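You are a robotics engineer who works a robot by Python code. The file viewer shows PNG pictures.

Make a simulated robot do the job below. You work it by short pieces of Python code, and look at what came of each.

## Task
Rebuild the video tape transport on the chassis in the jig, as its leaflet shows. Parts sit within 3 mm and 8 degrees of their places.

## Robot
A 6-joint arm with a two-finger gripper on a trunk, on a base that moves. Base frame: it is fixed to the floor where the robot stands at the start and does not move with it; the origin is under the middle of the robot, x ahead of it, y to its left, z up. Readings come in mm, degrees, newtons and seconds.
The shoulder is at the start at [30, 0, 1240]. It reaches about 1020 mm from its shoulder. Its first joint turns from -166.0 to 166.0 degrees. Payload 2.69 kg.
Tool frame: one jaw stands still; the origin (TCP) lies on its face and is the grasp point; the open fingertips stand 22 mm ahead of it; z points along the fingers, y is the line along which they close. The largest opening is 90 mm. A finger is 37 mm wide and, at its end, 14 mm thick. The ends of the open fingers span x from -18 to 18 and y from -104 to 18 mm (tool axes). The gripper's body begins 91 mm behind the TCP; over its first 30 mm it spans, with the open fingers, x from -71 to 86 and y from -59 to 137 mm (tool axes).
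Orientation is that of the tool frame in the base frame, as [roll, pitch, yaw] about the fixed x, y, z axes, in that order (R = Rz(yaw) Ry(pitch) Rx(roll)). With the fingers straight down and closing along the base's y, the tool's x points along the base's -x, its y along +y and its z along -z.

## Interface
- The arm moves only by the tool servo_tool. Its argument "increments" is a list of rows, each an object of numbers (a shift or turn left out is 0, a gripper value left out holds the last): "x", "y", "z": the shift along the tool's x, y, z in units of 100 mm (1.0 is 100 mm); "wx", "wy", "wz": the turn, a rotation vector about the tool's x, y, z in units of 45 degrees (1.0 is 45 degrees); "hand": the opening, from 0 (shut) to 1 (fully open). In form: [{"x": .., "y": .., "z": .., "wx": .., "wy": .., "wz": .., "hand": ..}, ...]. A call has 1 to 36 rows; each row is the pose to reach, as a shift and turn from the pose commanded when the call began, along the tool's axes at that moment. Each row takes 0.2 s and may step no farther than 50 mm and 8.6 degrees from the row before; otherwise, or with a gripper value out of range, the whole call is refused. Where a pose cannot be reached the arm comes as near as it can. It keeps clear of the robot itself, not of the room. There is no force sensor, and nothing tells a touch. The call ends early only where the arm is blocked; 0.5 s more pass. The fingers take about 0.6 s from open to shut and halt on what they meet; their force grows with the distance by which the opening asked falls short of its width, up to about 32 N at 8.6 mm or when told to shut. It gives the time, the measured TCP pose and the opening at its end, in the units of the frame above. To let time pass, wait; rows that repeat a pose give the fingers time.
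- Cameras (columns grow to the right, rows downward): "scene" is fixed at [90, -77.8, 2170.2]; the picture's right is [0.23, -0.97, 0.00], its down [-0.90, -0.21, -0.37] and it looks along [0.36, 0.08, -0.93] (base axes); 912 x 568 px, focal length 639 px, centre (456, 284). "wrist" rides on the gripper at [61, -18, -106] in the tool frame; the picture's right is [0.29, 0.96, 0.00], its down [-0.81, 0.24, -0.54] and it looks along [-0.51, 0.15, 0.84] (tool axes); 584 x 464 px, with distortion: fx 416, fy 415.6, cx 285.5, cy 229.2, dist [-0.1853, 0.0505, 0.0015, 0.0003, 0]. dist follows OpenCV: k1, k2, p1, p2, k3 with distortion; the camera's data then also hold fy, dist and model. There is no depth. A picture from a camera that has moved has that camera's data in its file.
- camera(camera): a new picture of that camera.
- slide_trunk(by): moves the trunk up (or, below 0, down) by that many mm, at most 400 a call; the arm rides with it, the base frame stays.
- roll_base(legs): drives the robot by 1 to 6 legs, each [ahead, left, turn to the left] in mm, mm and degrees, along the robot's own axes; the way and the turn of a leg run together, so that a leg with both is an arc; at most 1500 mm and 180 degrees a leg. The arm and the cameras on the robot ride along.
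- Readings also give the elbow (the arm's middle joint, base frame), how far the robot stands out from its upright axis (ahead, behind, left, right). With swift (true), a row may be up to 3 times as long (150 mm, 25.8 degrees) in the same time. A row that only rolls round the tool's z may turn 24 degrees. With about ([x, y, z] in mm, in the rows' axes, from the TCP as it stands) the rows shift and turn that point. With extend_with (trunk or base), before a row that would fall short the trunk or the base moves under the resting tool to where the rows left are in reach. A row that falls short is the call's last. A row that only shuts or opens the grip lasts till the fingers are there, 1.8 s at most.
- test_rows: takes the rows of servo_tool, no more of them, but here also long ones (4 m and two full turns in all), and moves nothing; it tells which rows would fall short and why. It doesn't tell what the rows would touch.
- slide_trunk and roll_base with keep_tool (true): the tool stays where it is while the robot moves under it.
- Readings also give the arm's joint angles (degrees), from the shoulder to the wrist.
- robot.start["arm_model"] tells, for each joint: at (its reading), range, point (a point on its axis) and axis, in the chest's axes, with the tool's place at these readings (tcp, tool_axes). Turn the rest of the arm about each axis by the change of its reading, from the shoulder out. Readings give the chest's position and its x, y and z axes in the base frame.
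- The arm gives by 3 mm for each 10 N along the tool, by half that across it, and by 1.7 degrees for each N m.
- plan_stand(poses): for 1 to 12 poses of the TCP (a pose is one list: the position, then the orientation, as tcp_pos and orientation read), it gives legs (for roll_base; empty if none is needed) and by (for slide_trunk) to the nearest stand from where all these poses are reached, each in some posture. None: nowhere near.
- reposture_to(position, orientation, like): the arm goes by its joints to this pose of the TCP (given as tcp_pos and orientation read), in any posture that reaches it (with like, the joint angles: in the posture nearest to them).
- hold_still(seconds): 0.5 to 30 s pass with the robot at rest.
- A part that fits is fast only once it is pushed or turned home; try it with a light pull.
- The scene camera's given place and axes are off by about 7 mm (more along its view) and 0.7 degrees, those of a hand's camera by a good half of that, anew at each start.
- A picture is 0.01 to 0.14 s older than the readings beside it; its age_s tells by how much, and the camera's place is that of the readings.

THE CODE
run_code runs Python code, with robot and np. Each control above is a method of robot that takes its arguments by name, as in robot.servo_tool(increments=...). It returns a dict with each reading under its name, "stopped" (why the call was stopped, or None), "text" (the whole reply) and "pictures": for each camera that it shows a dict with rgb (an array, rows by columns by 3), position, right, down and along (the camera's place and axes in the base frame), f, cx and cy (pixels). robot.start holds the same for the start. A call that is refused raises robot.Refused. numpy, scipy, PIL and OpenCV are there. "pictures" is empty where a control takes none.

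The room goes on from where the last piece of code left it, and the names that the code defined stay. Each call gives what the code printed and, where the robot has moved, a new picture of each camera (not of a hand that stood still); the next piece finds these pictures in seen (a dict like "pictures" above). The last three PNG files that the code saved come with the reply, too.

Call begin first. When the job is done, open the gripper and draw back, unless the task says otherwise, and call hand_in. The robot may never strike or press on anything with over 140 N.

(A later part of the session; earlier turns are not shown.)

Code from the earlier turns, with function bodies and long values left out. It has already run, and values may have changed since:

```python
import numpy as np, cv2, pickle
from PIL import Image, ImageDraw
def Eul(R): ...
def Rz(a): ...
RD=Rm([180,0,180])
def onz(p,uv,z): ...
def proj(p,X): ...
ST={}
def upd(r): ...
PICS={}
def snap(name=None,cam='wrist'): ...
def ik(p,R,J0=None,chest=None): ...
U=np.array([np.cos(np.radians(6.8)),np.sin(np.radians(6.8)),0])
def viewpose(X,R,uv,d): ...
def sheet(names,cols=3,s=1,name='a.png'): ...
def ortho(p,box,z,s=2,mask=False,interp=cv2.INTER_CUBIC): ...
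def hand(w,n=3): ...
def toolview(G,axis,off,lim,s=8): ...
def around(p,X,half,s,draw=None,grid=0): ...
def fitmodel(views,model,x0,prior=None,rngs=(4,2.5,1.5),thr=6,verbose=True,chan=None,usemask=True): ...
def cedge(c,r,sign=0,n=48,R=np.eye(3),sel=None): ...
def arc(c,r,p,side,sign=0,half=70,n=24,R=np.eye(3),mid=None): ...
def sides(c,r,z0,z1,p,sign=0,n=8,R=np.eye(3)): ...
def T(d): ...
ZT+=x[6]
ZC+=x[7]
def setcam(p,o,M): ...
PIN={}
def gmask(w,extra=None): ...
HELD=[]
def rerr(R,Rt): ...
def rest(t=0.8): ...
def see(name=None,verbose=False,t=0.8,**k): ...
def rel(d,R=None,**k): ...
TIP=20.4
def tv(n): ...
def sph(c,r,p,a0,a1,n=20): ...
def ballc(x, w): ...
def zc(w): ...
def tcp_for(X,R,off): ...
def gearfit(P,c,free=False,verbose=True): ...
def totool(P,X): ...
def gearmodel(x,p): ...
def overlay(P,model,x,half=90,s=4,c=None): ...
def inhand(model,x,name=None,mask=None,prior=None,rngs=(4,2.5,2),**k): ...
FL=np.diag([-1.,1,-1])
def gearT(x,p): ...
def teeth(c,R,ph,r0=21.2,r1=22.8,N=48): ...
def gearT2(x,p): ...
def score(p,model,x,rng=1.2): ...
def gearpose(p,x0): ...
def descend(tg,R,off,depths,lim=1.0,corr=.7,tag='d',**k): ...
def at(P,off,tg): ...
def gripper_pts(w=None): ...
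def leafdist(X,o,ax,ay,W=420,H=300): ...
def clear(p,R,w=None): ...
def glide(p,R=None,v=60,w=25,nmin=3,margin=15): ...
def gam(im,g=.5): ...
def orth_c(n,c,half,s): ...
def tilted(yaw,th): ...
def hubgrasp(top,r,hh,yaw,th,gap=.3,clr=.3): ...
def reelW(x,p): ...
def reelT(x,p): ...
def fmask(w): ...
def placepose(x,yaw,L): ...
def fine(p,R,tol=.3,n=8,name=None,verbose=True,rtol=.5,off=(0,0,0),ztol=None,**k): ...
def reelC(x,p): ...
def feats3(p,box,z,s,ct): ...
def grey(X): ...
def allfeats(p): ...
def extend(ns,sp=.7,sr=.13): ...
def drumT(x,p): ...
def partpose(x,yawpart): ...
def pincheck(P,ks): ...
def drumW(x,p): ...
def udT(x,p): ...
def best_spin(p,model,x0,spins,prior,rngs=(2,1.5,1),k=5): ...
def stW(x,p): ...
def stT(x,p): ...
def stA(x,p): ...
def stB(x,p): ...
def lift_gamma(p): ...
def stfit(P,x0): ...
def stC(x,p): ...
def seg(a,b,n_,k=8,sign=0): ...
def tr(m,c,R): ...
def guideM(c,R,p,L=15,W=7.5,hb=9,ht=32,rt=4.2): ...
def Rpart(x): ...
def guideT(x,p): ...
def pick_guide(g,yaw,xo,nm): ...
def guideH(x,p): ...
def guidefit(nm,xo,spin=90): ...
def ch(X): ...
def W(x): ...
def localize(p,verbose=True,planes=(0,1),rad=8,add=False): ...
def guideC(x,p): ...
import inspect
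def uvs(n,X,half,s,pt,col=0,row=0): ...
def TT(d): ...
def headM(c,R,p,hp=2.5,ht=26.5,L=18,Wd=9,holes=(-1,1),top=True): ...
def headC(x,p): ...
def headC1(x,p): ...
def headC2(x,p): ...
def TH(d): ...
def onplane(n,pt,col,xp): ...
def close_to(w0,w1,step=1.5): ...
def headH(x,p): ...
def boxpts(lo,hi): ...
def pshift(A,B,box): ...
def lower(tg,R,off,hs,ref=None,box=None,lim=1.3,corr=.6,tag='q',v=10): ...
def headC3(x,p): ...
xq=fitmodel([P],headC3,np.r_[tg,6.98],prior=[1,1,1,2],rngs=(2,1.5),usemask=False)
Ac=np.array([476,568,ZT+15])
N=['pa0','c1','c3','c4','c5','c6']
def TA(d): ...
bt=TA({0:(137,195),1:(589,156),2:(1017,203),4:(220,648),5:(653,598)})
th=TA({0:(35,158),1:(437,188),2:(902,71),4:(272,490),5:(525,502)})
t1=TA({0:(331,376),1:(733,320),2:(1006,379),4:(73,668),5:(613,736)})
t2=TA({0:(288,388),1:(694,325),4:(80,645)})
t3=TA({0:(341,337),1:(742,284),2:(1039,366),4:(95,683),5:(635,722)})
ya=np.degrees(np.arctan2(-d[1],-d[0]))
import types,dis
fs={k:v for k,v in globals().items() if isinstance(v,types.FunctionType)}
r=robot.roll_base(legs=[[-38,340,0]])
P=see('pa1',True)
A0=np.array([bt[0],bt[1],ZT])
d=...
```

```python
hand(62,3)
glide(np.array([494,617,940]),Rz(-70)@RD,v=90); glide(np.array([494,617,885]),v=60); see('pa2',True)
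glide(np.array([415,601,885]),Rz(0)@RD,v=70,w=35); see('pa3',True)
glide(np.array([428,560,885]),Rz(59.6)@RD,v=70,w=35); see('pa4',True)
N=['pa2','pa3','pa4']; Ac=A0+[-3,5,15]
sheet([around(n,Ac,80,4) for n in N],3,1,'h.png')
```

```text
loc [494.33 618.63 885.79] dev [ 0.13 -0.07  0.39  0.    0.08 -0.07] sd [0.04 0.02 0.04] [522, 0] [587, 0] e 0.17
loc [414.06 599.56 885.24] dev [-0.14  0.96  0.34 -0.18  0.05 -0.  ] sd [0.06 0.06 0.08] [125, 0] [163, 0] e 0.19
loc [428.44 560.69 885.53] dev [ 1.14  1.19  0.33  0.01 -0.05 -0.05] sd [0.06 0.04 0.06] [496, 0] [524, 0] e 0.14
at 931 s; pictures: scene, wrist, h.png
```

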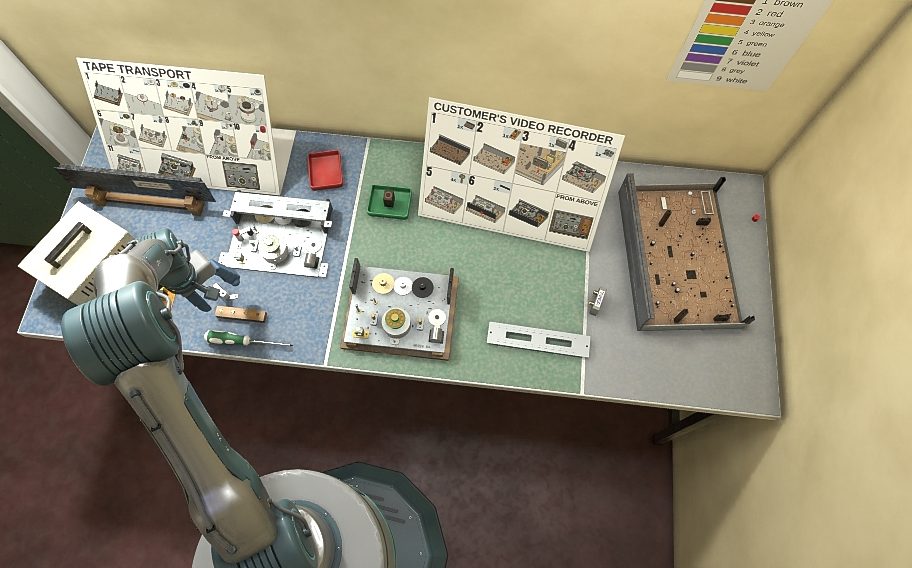

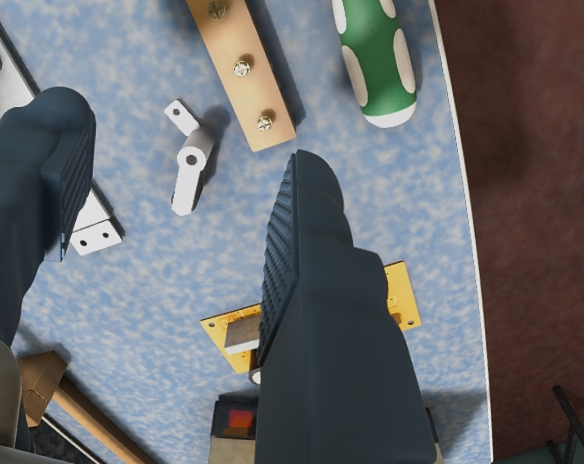

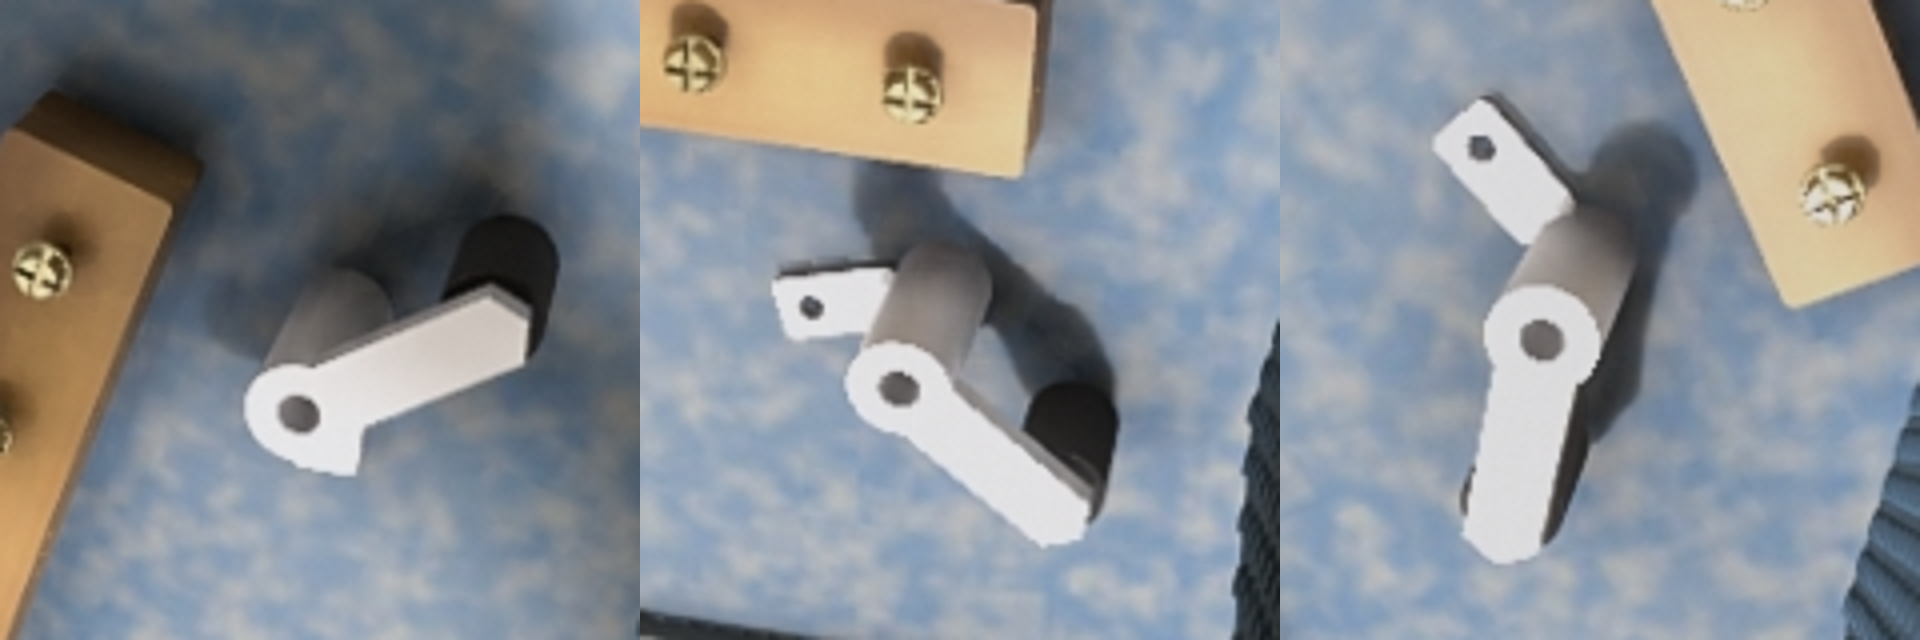

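```python
def TB(d): return T({N[k]:uvs(N[k],Ac,80,4,p,k,0) for k,p in d.items()})
k1=TB({0:(173,207),1:(1020,180),2:(1790,311)}); s1=TB({0:(43,270),1:(912,94),2:(1834,195)})
k2=onz(PICS['pa4'],uvs('pa4',Ac,80,4,(1650,0),2),k1[2]); print(k2)
# x: cx,cy,yaw,H,lever angle,lever half width,roller dist,roller r,barrel r
def armW(x,p):
    c=np.array([x[0],x[1],ZT]); R=Rz(x[2]); RL=R@Rz(x[4]); H=x[3]
    out=[cedge(c+[0,0,H],2.9,0,24), cedge(c+R@[-20,0,3],1.8,0,16), cedge(c+[0,0,H],x[8],0,40,RL,sel=None)]
    out[2]=tuple(np.asarray(a)[7:34] if i<2 else a for i,a in enumerate(out[2]))
    out+=[tr(seg([9,s_*x[5],H],[26,s_*x[5],H],[0,s_,0],14),c,RL) for s_ in (-1,1)]
    out+=[sides(c,x[8],5,18,p,0), sides(c+RL@[x[6],0,0],x[7],6,14,p,0)]
    out+=[tr(seg([-23,s_*5,3],[-10,s_*5,3],[0,s_,0],10),c,R) for s_ in (-1,1)]
    return out
V=[PICS[n] for n in N]
xa=fitmodel(V,armW,[bt[0],bt[1],113.6,30,-54.5,4.7,29,7,7],prior=[2,2,4,1,3,1,3,2,1],rngs=(5,3,2,1.5),usemask=False)
sheet([overlay(p_,armW,xa,70,4,c=Ac) for p_ in V],3,1,'h.png')
```

```text
[444.65 570.07 800.12] maxerr 0.5
[434.53 554.8  805.22] maxerr 0.4
[450.02 527.84 800.12]
fit [472.3  561.35 113.4   30.03 -53.92   5.13  27.21   6.93   7.09] sd [0.04 0.04 0.2  0.07 0.26 0.03 0.08 0.05 0.03] n 394 med 0.19
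at 931 s; pictures: h.png
```

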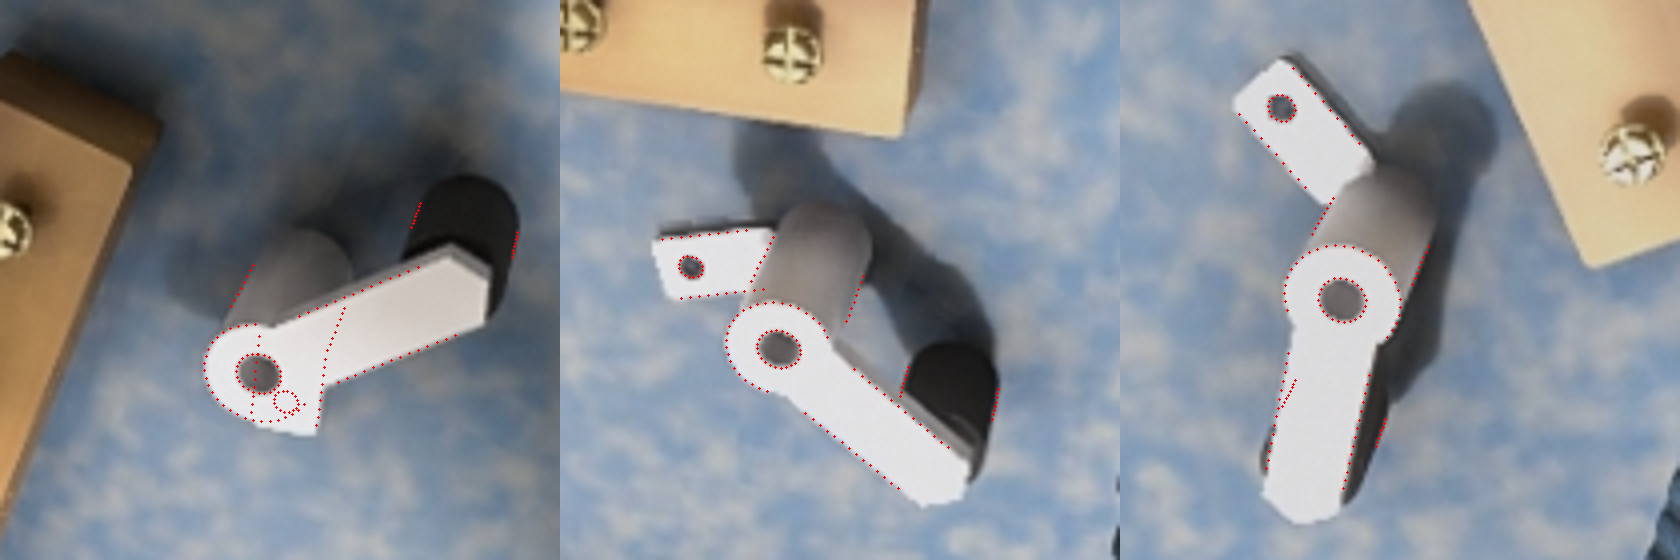

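```python
Wc=W([100,107,40]); ims=[];ns=[]
for n,p_ in PICS.items():
    if 'tv' not in p_ or p_['rgb'].shape[0]!=464: continue
    u,v=proj(p_,Wc); d=np.dot(Wc-p_['position'],p_['along'])
    if d>0 and 70<u<514 and 70<v<394 and (p_.get('mask') is None or p_['mask'][int(v),int(u)]>0): ns.append((n,round(u),round(v),round(d),tuple(np.round(ch(p_['position'])))))
for q in ns: print(q)
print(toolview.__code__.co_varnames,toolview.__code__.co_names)
G=tv('hd8')
def plane_view(G,x,ylim=(-70,50),zlim=(-70,35),s=7):
    A,B=np.meshgrid(np.arange(ylim[0],ylim[1],1/s),np.arange(zlim[0],zlim[1],1/s)); X=np.c_[np.full(A.size,x),A.ravel(),B.ravel()]
    uv=proj(G,X).reshape(A.shape+(2,)).astype('float32'); im=cv2.remap(gam(G['rgb'],.7),uv[...,0],uv[...,1],cv2.INTER_CUBIC).copy()
    for a in range(ylim[0],ylim[1],10): cv2.line(im,((a-ylim[0])*s,0),((a-ylim[0])*s,im.shape[0]),(255,255,0),1); cv2.putText(im,str(a),((a-ylim[0])*s+2,12),0,.4,(255,0,0))
    for b in range(zlim[0],zlim[1],10): cv2.line(im,(0,(b-zlim[0])*s),(im.shape[1],(b-zlim[0])*s),(255,255,0),1); cv2.putText(im,str(b),(2,(b-zlim[0])*s+12),0,.4,(255,0,0))
    return im
sheet([plane_view(G,14)],1,1,'h.png')
```

```text
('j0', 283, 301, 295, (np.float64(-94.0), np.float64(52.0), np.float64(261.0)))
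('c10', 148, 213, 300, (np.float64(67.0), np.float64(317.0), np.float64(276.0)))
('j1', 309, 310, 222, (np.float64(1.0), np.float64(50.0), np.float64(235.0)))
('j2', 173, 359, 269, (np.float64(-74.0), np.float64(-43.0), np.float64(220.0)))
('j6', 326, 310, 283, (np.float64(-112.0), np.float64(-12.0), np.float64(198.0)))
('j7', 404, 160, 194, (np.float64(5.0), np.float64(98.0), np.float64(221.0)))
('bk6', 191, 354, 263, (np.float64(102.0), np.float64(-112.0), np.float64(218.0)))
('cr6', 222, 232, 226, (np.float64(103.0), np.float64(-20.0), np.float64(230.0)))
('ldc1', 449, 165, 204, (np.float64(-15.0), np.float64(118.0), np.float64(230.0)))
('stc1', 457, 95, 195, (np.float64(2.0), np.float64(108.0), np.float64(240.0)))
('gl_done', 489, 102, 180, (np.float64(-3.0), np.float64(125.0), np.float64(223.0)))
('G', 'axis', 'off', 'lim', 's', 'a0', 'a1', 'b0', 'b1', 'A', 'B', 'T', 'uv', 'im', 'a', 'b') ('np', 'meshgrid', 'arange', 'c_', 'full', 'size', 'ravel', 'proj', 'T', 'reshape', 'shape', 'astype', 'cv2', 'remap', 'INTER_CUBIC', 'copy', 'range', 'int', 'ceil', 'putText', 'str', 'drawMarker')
at 931 s; pictures: h.png
```

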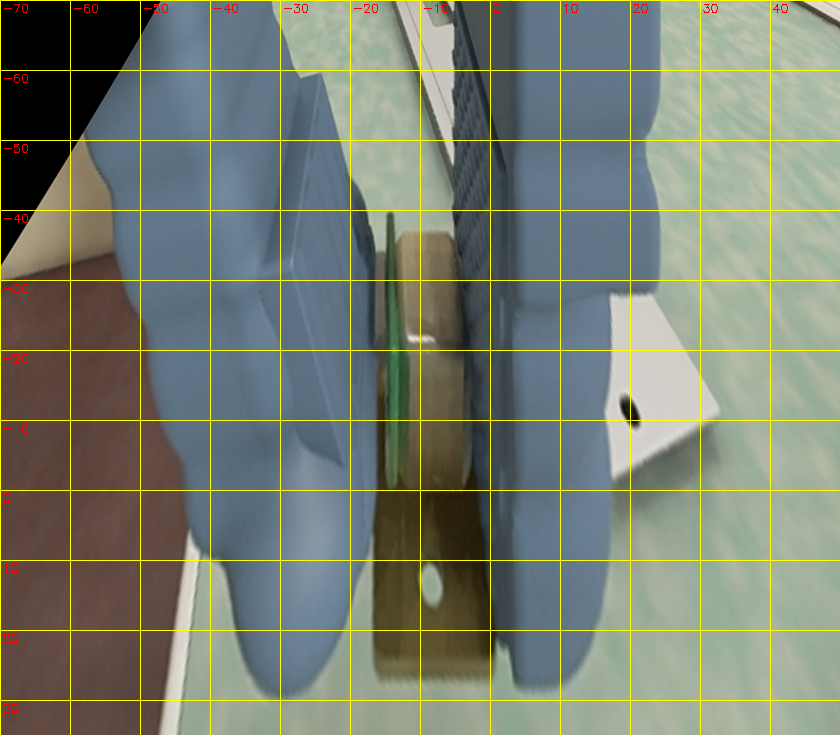

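```python
A0=np.array([xa[0],xa[1],ZT]); Rg=Rz(62.4)@RD
offg=np.array([11.5,-7.3,TIP+10.7]); pg=tcp_for(A0,Rg,offg); print(pg)
hand(23,4)
glide(pg+[0,0,60],Rg,v=60)
glide(pg+[0,0,26],Rg,v=40)
P=fine(pg+[0,0,24],Rg,tol=.4,ztol=1,name='pa5')
def armW3(x,p): return armW(np.r_[x,xa[3:]],p)[:5]
xq=fitmodel([P],armW3,xa[:3],prior=[2,2,4],rngs=(3,2,1.5))
sheet([overlay(P,armW3,xq,90,5,c=A0+[0,0,20])],1,1,'h.png')
```

```text
[471.15 574.93 814.71]
Traceback (most recent call last):
  File "code125", line 4, in <module>
    glide(pg+[0,0,60],Rg,v=60)
    ~~~~~^^^^^^^^^^^^^^^^^^^^^
TypeError: unsupported operand type(s) for *: 'float' and 'dict'
at 932 s; pictures: scene, wrist
```

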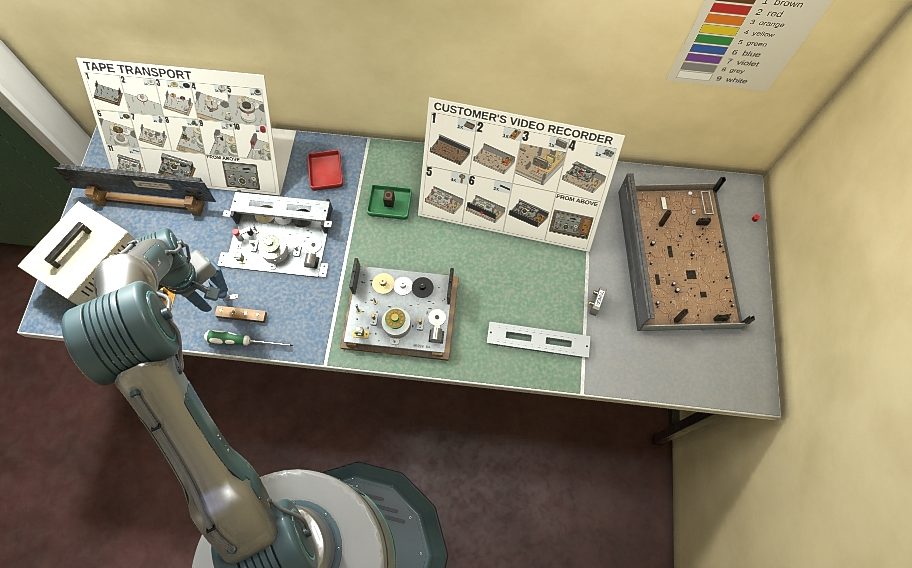

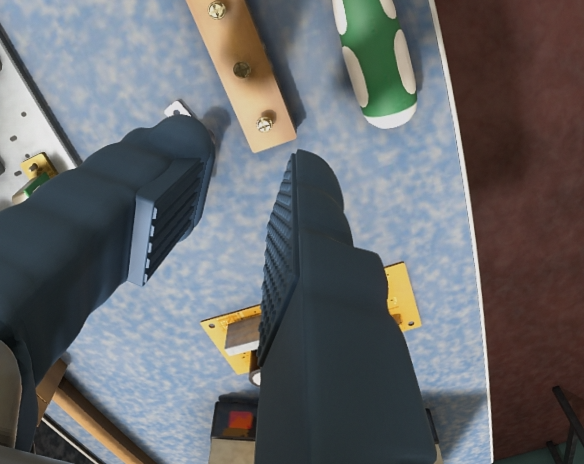

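```python
import builtins
def allnames(co):
    s=set(co.co_names)
    for c in co.co_consts:
        if isinstance(c,types.CodeType): s|=allnames(c)
    return s
for k in ['clear','gripper_pts','leafdist','_glide','glide','go','rows_to','servo','fine','localize','look','gmask','viewpose','extend','ik','fk','zc','ballc','fitmodel','edges','allfeats','footprint','feats3','feats2','snap','cam_from','setcam','rest','proj','ray','onz','ch','W','fmask']:
    print(k,[(n,type(globals()[n]).__name__) for n in allnames(globals()[k].__code__) if n in globals() and not isinstance(globals()[n],(types.FunctionType,types.ModuleType,type))])
```

```text
clear [('LX', 'ndarray'), ('L2Y', 'ndarray'), ('V', 'list'), ('LO', 'ndarray'), ('U', 'ndarray'), ('L2O', 'ndarray'), ('L2X', 'ndarray'), ('LY', 'ndarray')]
gripper_pts [('TIP', 'float'), ('ST', 'dict')]
leafdist []
_glide [('ST', 'dict'), ('robot', 'Robot')]
glide [('ST', 'dict')]
go [('ST', 'dict'), ('robot', 'Robot')]
rows_to [('ST', 'dict')]
servo [('robot', 'Robot')]
fine []
localize [('ZT', 'float64'), ('MAP', 'list'), ('ZC', 'float64'), ('x', 'ndarray'), ('HE', 'dict')]
look [('ST', 'dict')]
gmask [('MASK', 'ndarray'), ('HE', 'dict'), ('HELD', 'list')]
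viewpose [('camT', 'ndarray'), ('Wt', 'dict')]
extend [('ZT', 'float64'), ('MAP', 'list'), ('PICS', 'dict'), ('HE', 'dict')]
ik [('AM', 'dict'), ('ST', 'dict'), ('x', 'ndarray')]
fk [('ST', 'dict'), ('AM', 'dict')]
zc []
ballc []
fitmodel [('x', 'ndarray')]
edges [('MASK', 'ndarray')]
allfeats [('ZT', 'float64'), ('ZC', 'float64'), ('CHP', 'ndarray'), ('CASE', 'ndarray'), ('TAB', 'ndarray')]
footprint []
feats3 [('MASK', 'ndarray'), ('pt', 'tuple')]
feats2 [('MASK', 'ndarray'), ('pt', 'tuple')]
snap [('ST', 'dict'), ('robot', 'Robot'), ('PICS', 'dict')]
cam_from [('HE', 'dict')]
setcam [('HE', 'dict')]
rest [('robot', 'Robot')]
proj []
ray []
onz []
ch [('RC', 'ndarray'), ('CO', 'ndarray')]
W [('RC', 'ndarray'), ('CO', 'ndarray')]
fmask [('xb', 'ndarray')]
at 932 s; pictures: none, as the robot has not moved
```

```python
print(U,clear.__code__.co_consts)
for cand in [np.cross([0,0,1],U),-np.cross([0,0,1],U)] if len(U)==3 else [np.array([-U[1],U[0]]),np.array([U[1],-U[0]])]:
    V=cand; print(V,clear(np.array([433.1,570.75,884.38]),Rz(59.6)@RD,50))
```

```text
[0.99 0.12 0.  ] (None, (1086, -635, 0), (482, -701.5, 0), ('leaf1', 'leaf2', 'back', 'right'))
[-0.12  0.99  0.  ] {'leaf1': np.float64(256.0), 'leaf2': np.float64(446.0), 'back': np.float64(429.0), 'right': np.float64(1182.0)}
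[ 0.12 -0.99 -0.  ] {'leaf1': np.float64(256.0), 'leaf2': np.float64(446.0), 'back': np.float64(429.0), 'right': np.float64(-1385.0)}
at 932 s; pictures: none, as the robot has not moved
```

```python
V=np.cross([0,0,1],U); print(clear(np.array([433.1,570.75,884.38]),Rz(59.6)@RD,50))
glide(pg+[0,0,60],Rg,v=60)
glide(pg+[0,0,26],Rg,v=40)
P=fine(pg+[0,0,24],Rg,tol=.4,ztol=1,name='pa5')
def armW3(x,p): return armW(np.r_[x,xa[3:]],p)[:5]
xq=fitmodel([P],armW3,xa[:3],prior=[2,2,4],rngs=(3,2,1.5))
sheet([overlay(P,armW3,xq,90,5,c=A0+[0,0,20])],1,1,'h.png')
```

```text
{'leaf1': np.float64(256.0), 'leaf2': np.float64(446.0), 'back': np.float64(429.0), 'right': np.float64(1182.0)}
fine err [ 0.   -0.22  0.15] [-0.1  -0.2  -0.11] n [328, 0] sd [0.04 0.03 0.06] it 1 
fit [472.3  561.4  113.28] sd [0.03 0.04 0.13] n 92 med 0.15
at 937 s; pictures: scene, wrist, h.png
```

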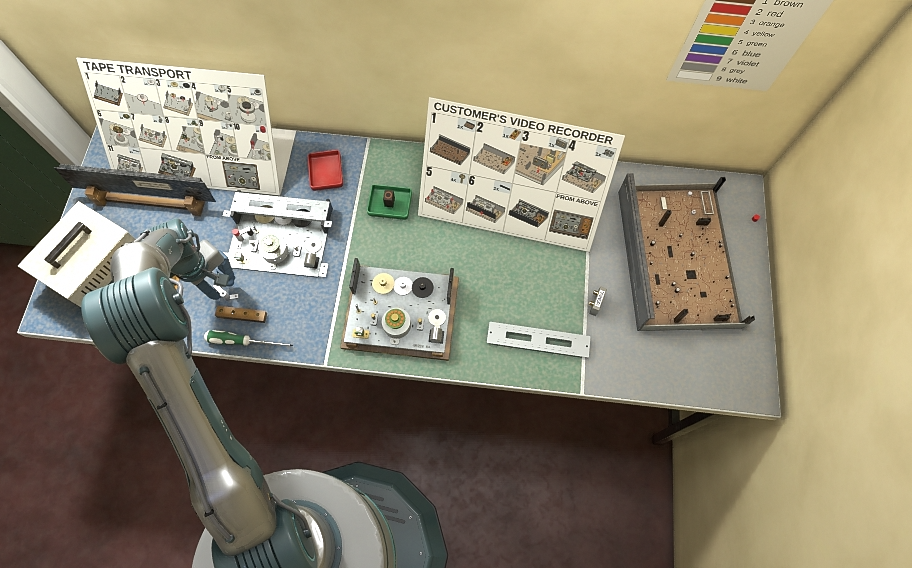

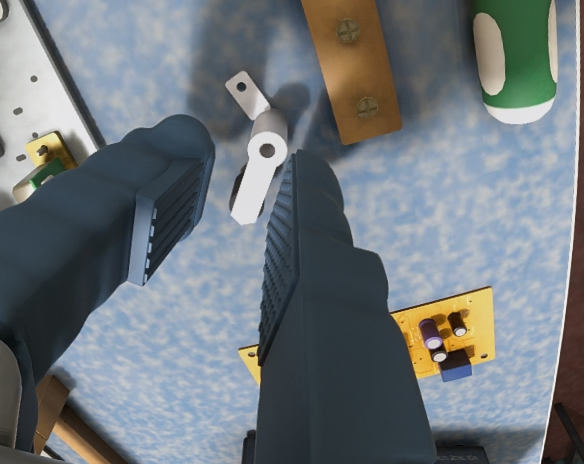

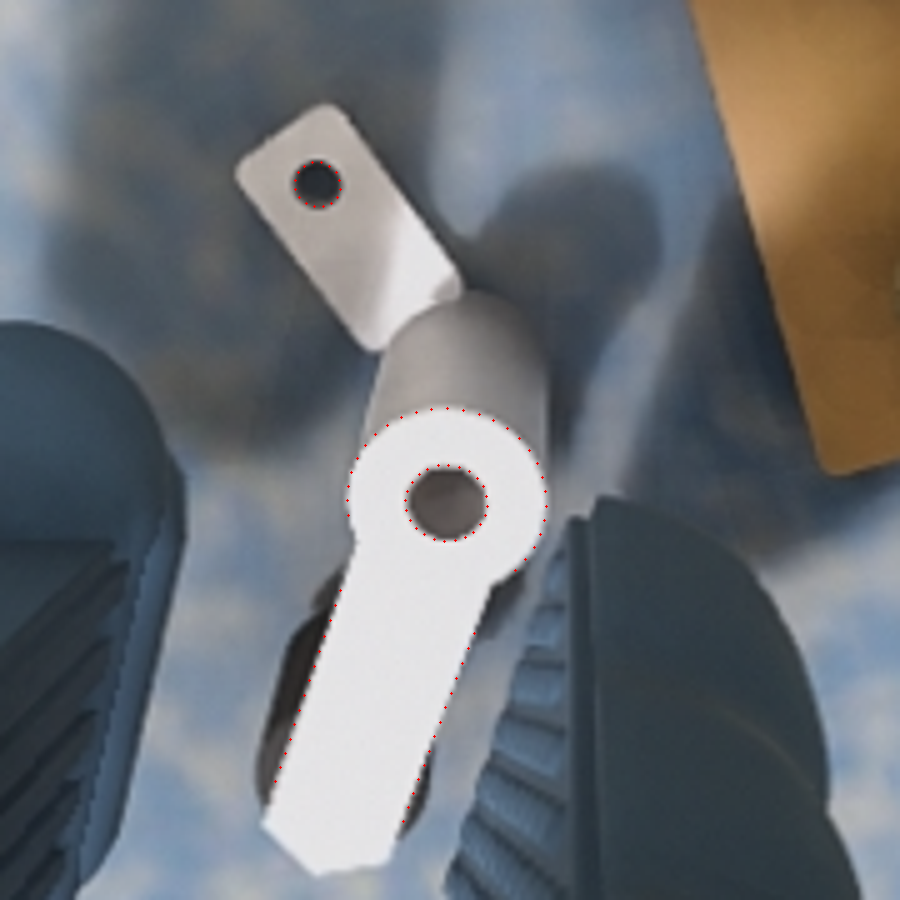

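```python
ny=Rg[:,1]
glide(pg+[0,0,12]+.7*ny,Rg,v=20)
P=see('pa6'); print('dev',Rg.T@(P['tv']-pg))
glide(pg+.2*ny,Rg,v=15)
P=see('pa6'); print('dev',Rg.T@(P['tv']-pg))
if abs((Rg.T@(P['tv']-pg))[2])>.7:
    glide(pg+.2*ny,Rg,v=10); P=see('pa6'); print('dev',Rg.T@(P['tv']-pg))
hand(19,3); hand(15.6,4); print(ST['w'])
P=see('pa7'); print('dev',Rg.T@(P['tv']-pg))
hand(11,5); print(ST['w'])
P=see('pa8'); print('dev',Rg.T@(P['tv']-pg))
sheet([around(n,A0+[0,0,25],90,3) for n in ['pa6','pa7','pa8']],3,1,'h.png')
```

```text
dev [  0.59   0.19 -12.11]
dev [-0.41  0.66  1.02]
dev [-0.1   0.25 -0.46]
15.1
dev [ 0.27 -0.35 -0.44]
12.6
dev [-0.08 -0.23 -0.77]
at 948 s; pictures: scene, wrist, h.png
```

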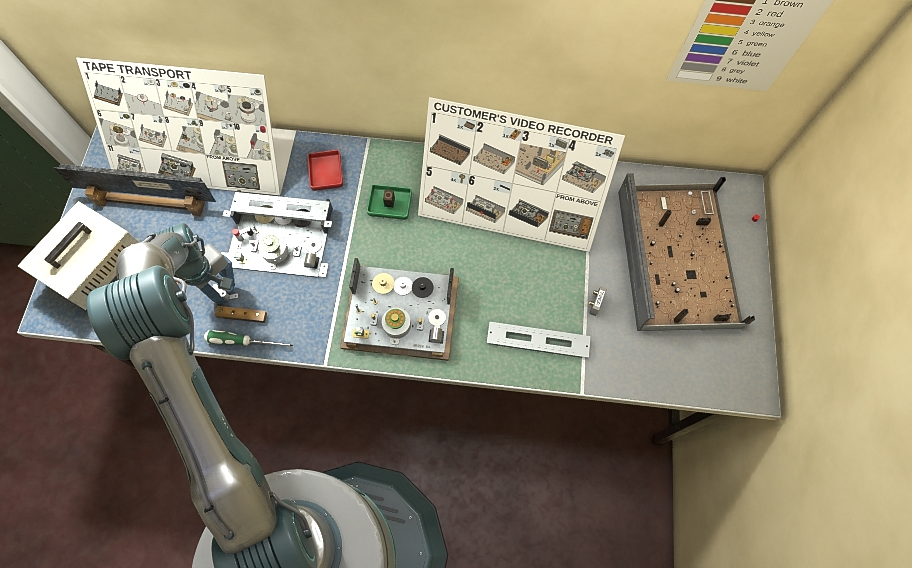

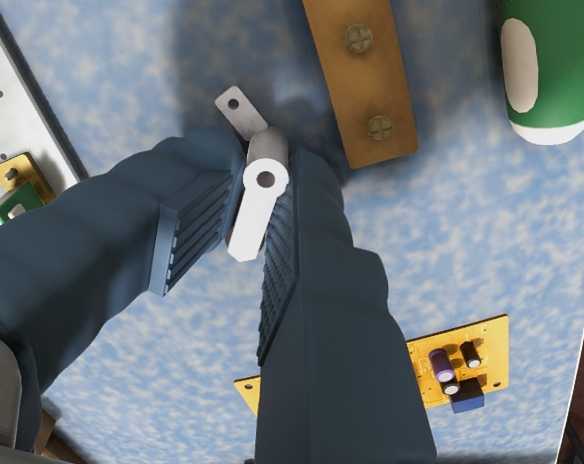

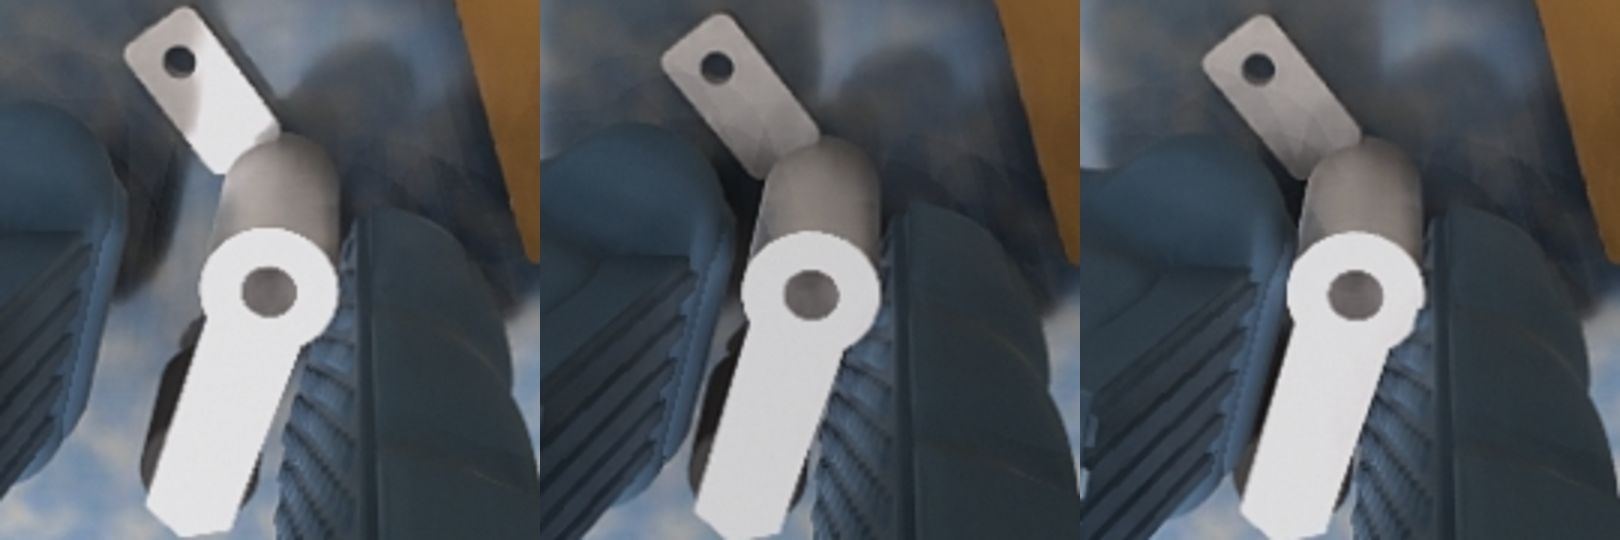

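```python
P=PICS['pa8']
pos=P['Rv'].T@(A0-P['tv']); M=FL.T@P['Rv'].T@Rz(xa[2]); spin=np.degrees(np.arctan2(M[1,0],M[0,0])); print(pos,spin)
def armH(x,p):
    c=np.array(x[:3]); R=Rpart(x); RL=R@Rz(xa[4]); ct=c+R[:,2]*30.0
    out=[cedge(ct,2.85,1,24,R), arc(c+R@[-20,0,3],1.8,p,1,0,80,12,R), arc(ct,7.07,p,1,-1,110,30,R)]
    out+=[tr(seg([9,s_*5.1,30],[26,s_*5.1,30],[0,s_,0],14,-1),c,RL) for s_ in (-1,1)]
    out+=[sides(c,7.05,4,14,p,0,8,R),arc(c,7.0,p,1,0,45,10,R,mid=None)]
    out+=[tr(seg([-23,s_*5,3],[-10,s_*5,3],[0,s_,0],10),c,R) for s_ in (-1,1)]+[tr(seg([-25,-3,3],[-25,3,3],[-1,0,0],8),c,R)]
    return out
x0=np.r_[pos+[0,.6,0],0,0,spin]
p8=tv('pa8'); x8=fitmodel([p8],armH,x0,prior=[2,2,.2,3,3,4],rngs=(4,2.5,1.5),usemask=False)
glide(ST['p']+[0,0,10],v=15)
glide(ST['p']+[0,0,55],v=50)
rest()
p9=tv(snap('pa9')); x9=fitmodel([p9],armH,x8,prior=[2,2,1,3,3,4],rngs=(4,2.5,1.5),usemask=False)
sheet([overlay(q,armH,xx,100,4,c=pos+[0,0,-27]) for q,xx in ((p8,x8),(p9,x9))],2,1,'h.png'); print(ST['w'])
```

```text
[11.47 -7.25 31.87] 51.10266022744916
fit [11.27 -6.93 31.81  0.88  0.   52.93] sd [0.07 0.05 0.17 0.12 0.15 0.13] n 142 med 0.13
fit [11.18 -6.79 31.83  0.62 -0.18 52.85] sd [0.11 0.06 0.35 0.16 0.18 0.13] n 141 med 0.16
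12.6
at 951 s; pictures: scene, wrist, h.png
```

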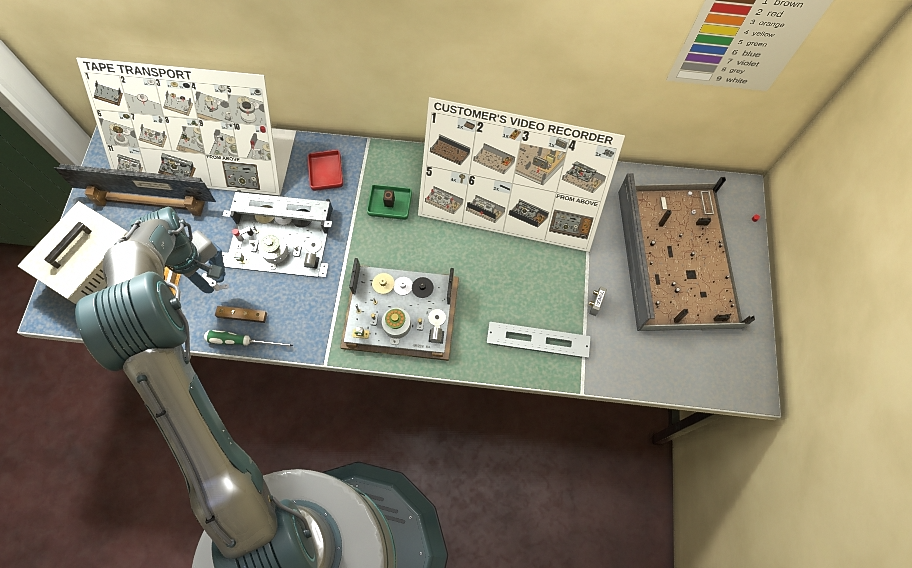

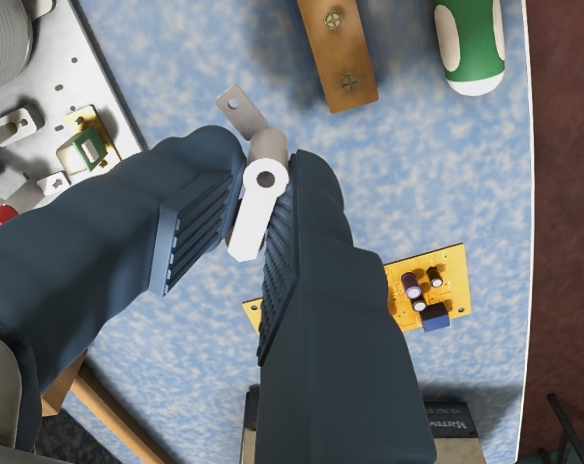

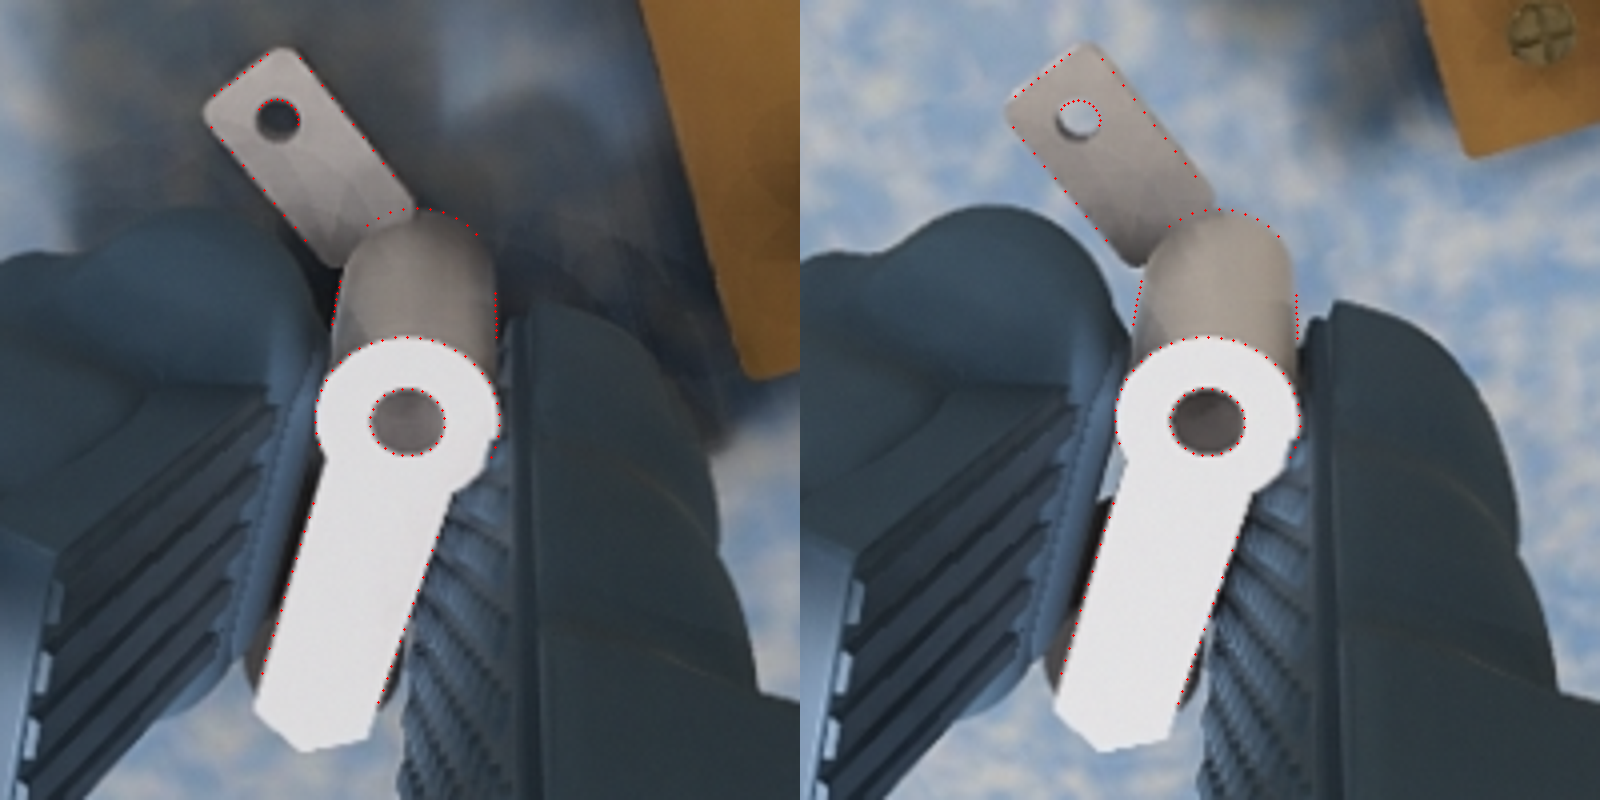

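```python
xA=x9.copy(); xA[3]=.68; xA[4]=-.12; off=np.array(xA[:3]); Ra=Rpart(xA)
HELD[:]=[off+boxpts((-8,-8,0),(8,8,31))@Ra.T, off+boxpts((-26,-6,0),(0,6,3))@Ra.T, off+boxpts((0,-8,0),(36,8,31))@(Ra@Rz(xa[4])).T]
tg=np.r_[PIN['post'][:2],ZC]; dd=np.array(PIN['post'][:2])-PIN['tab'][:2]; yp=np.degrees(np.arctan2(dd[1],dd[0])); print(tg,yp,np.hypot(*dd),PIN['post'],PIN['tab'])
Rp,_=partpose(xA,7.0); print(Eul(Rp))
glide(np.r_[ST['p'][:2],955],v=80)
glide(np.r_[tcp_for(tg,Rp,off)[:2],955],Rp,v=100,w=30)
P=see('pa10',True); print(at(P,off,tg))
Wc=W([95,107,45])
sheet([around(n,Wc,80,4) for n in ['j7','gl_done','cr6']],3,1,'h.png')
```

```text
[501.7  248.45 817.67] 6.953400880887623 19.98422733897261 [501.7  248.45   2.43] [481.86 246.04   1.41]
[179.32  -0.12 134.15]
loc [514.07 244.58 952.94] dev [-0.53 -0.02 -0.26 -0.12 -0.07 -0.04] sd [0.04 0.06 0.08] [504, 0] [566, 3] e 0.19
[ -0.04  -0.12 103.39]
at 959 s; pictures: scene, wrist, h.png
```

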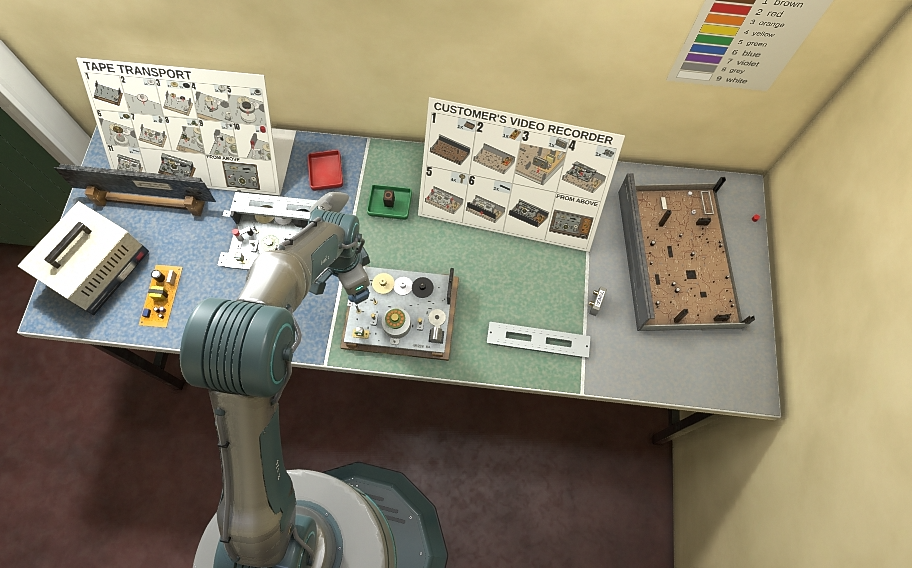

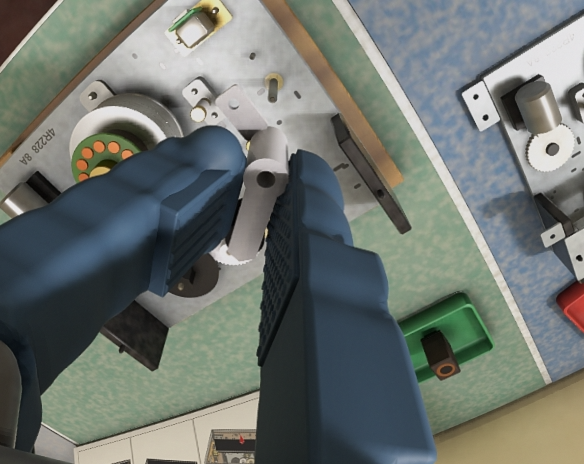

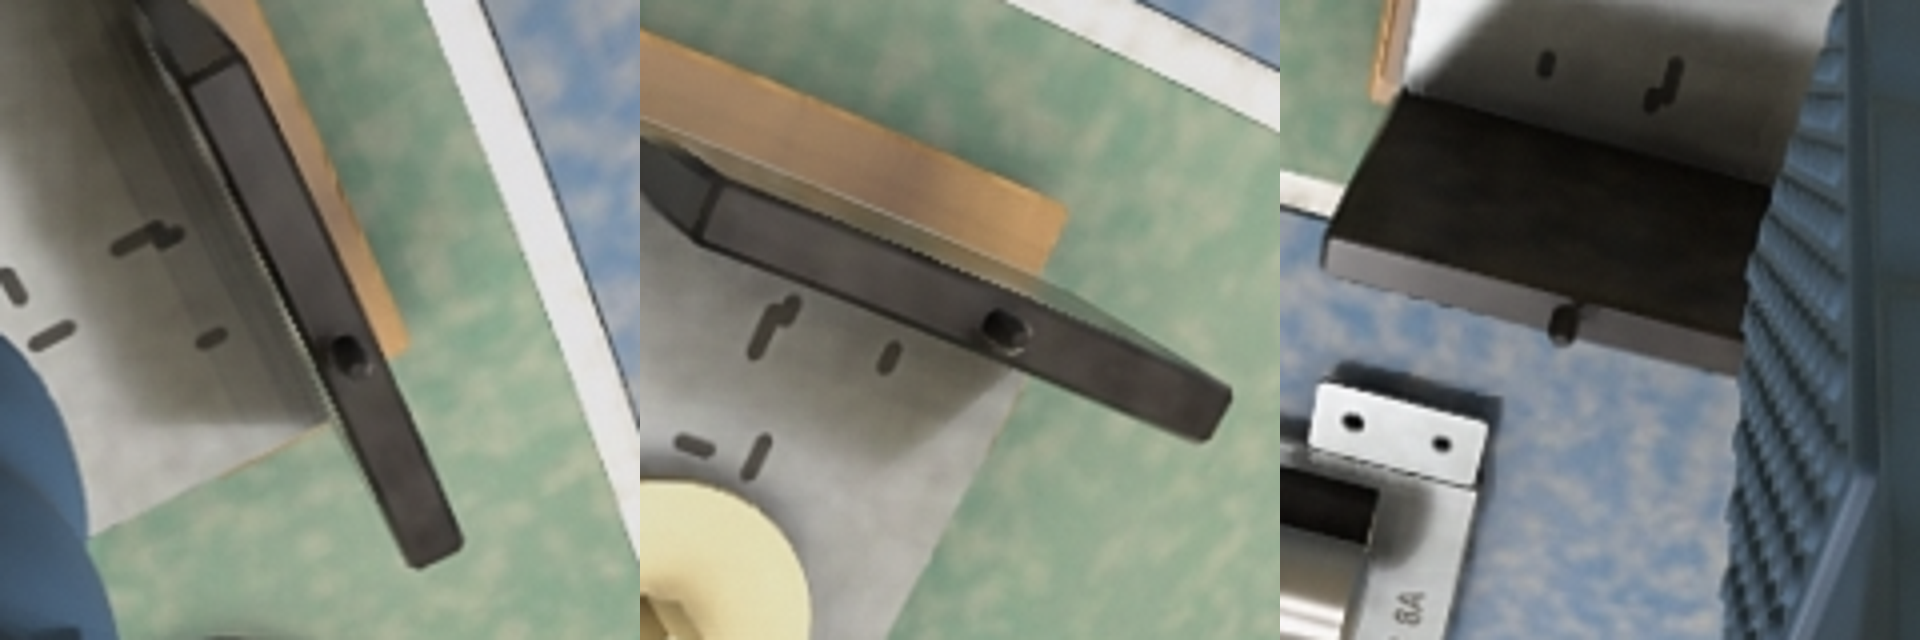

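```python
N=['j7','gl_done','cr6']
def TW(d,C=None,half=80,s=4):
    X=T({N[k]:uvs(N[k],Wc if C is None else C,half,s,p,k,0) for k,p in d.items()}); print('    chassis',ch(X)); return X
f_in=TW({0:(187,83),1:(699,245)}); f_out=TW({0:(243,58),1:(723,180)})
b_in=TW({0:(415,570),1:(1205,443),2:(1324,238)}); b_out=TW({0:(466,545),1:(1235,392),2:(1322,266)})
peg=TW({0:(352,358),1:(1011,334),2:(1561,336)})
pf=tcp_for(tg,Rp,off)
for nm,X in [('wall front top',f_in),('wall foot',W([58,103,0])),('guide top',W([8,52,32])),('capstan',W([48,56,30])),('head',W([-20,76,28]))]: print(nm,Rp.T@(X-pf))
sheet([around('pa10',W([75,107,30]),70,6)],1,1,'h.png')
```

```text
[536.17 267.6  868.18] maxerr 0.5
    chassis [ 60.49 104.84  50.51]
[537.53 274.46 861.83] maxerr 0.2
    chassis [ 62.68 111.49  44.16]
[608.23 276.51 861.7 ] maxerr 1.1
    chassis [133.1  104.89  44.03]
[608.13 283.23 859.93] maxerr 0.7
    chassis [133.83 111.57  42.25]
[574.56 275.66 865.83] maxerr 0.8
    chassis [ 99.57 108.16  48.16]
wall front top [  1.01  31.88 -18.25]
wall foot [ 0.94 28.18 32.22]
guide top [ -9.47 -42.09  -0.64]
capstan [-30.43  -7.81   1.72]
head [ 26.56 -49.97   3.34]
at 959 s; pictures: h.png
```

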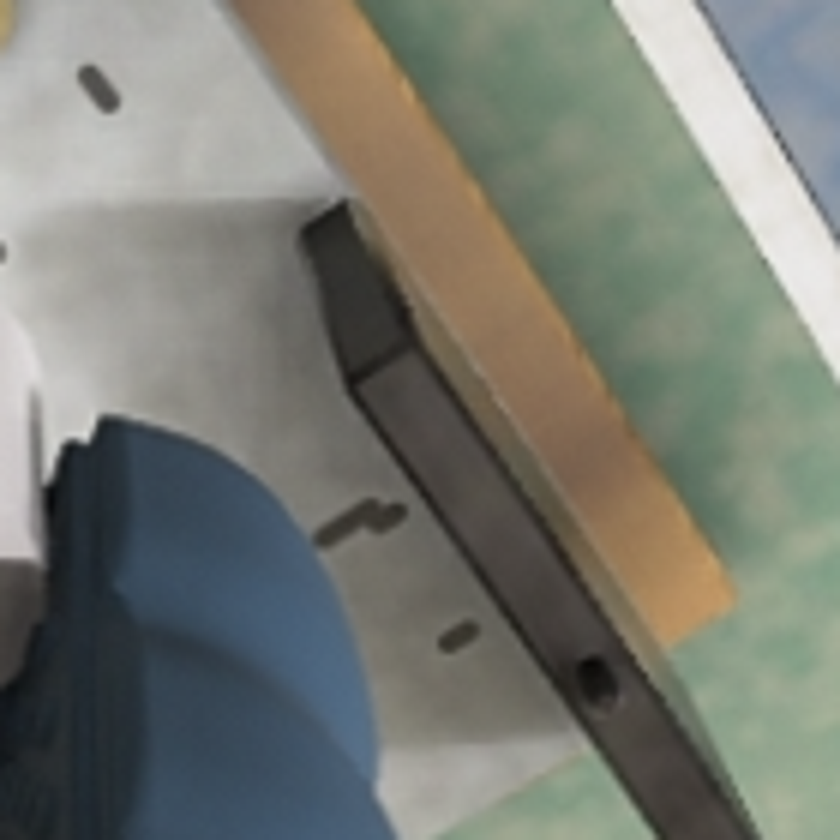

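```python
glide(tcp_for(tg+[0,0,60],Rp,off),Rp,v=50)
P=see('pa11',True); print(pincheck(P,['post','tab']))
xq=fitmodel([tv('pa11')],armH,xA,prior=[2,2,.3,3,3,4],rngs=(3,2,1.5),usemask=False)
glide(tcp_for(tg+[0,0,45],Rp,off),Rp,v=30)
P=fine(tg+[0,0,41.5],Rp,tol=.33,off=off,ztol=.8,rtol=.3,name='pa12',n=10)
print(at(P,off,tg))
sheet([overlay(tv('pa11'),armH,xA,100,4,c=off+[0,0,-20]),overlay(tv('pa12'),armH,xA,100,4,c=off+[0,0,-20])],2,1,'h.png')
```

```text
loc [513.12 244.99 908.09] dev [-0.88  0.39 -0.81 -0.12 -0.07 -0.04] sd [0.03 0.06 0.09] [381, 0] [444, 3] e 0.21
fit [-0.06 -0.05] sd [0.26 0.26] n 23 med 0.18
[-0.06 -0.05]
fit [11.24 -6.75 31.86  0.58 -0.03 52.84] sd [0.09 0.06 0.25 0.15 0.17 0.14] n 125 med 0.14
fine err [-0.06  0.29  0.71] [0.03 0.09 0.25] n [354, 4] sd [0.04 0.05 0.09] it 1 
[-0.06  0.29 42.21]
at 964 s; pictures: scene, wrist, h.png
```

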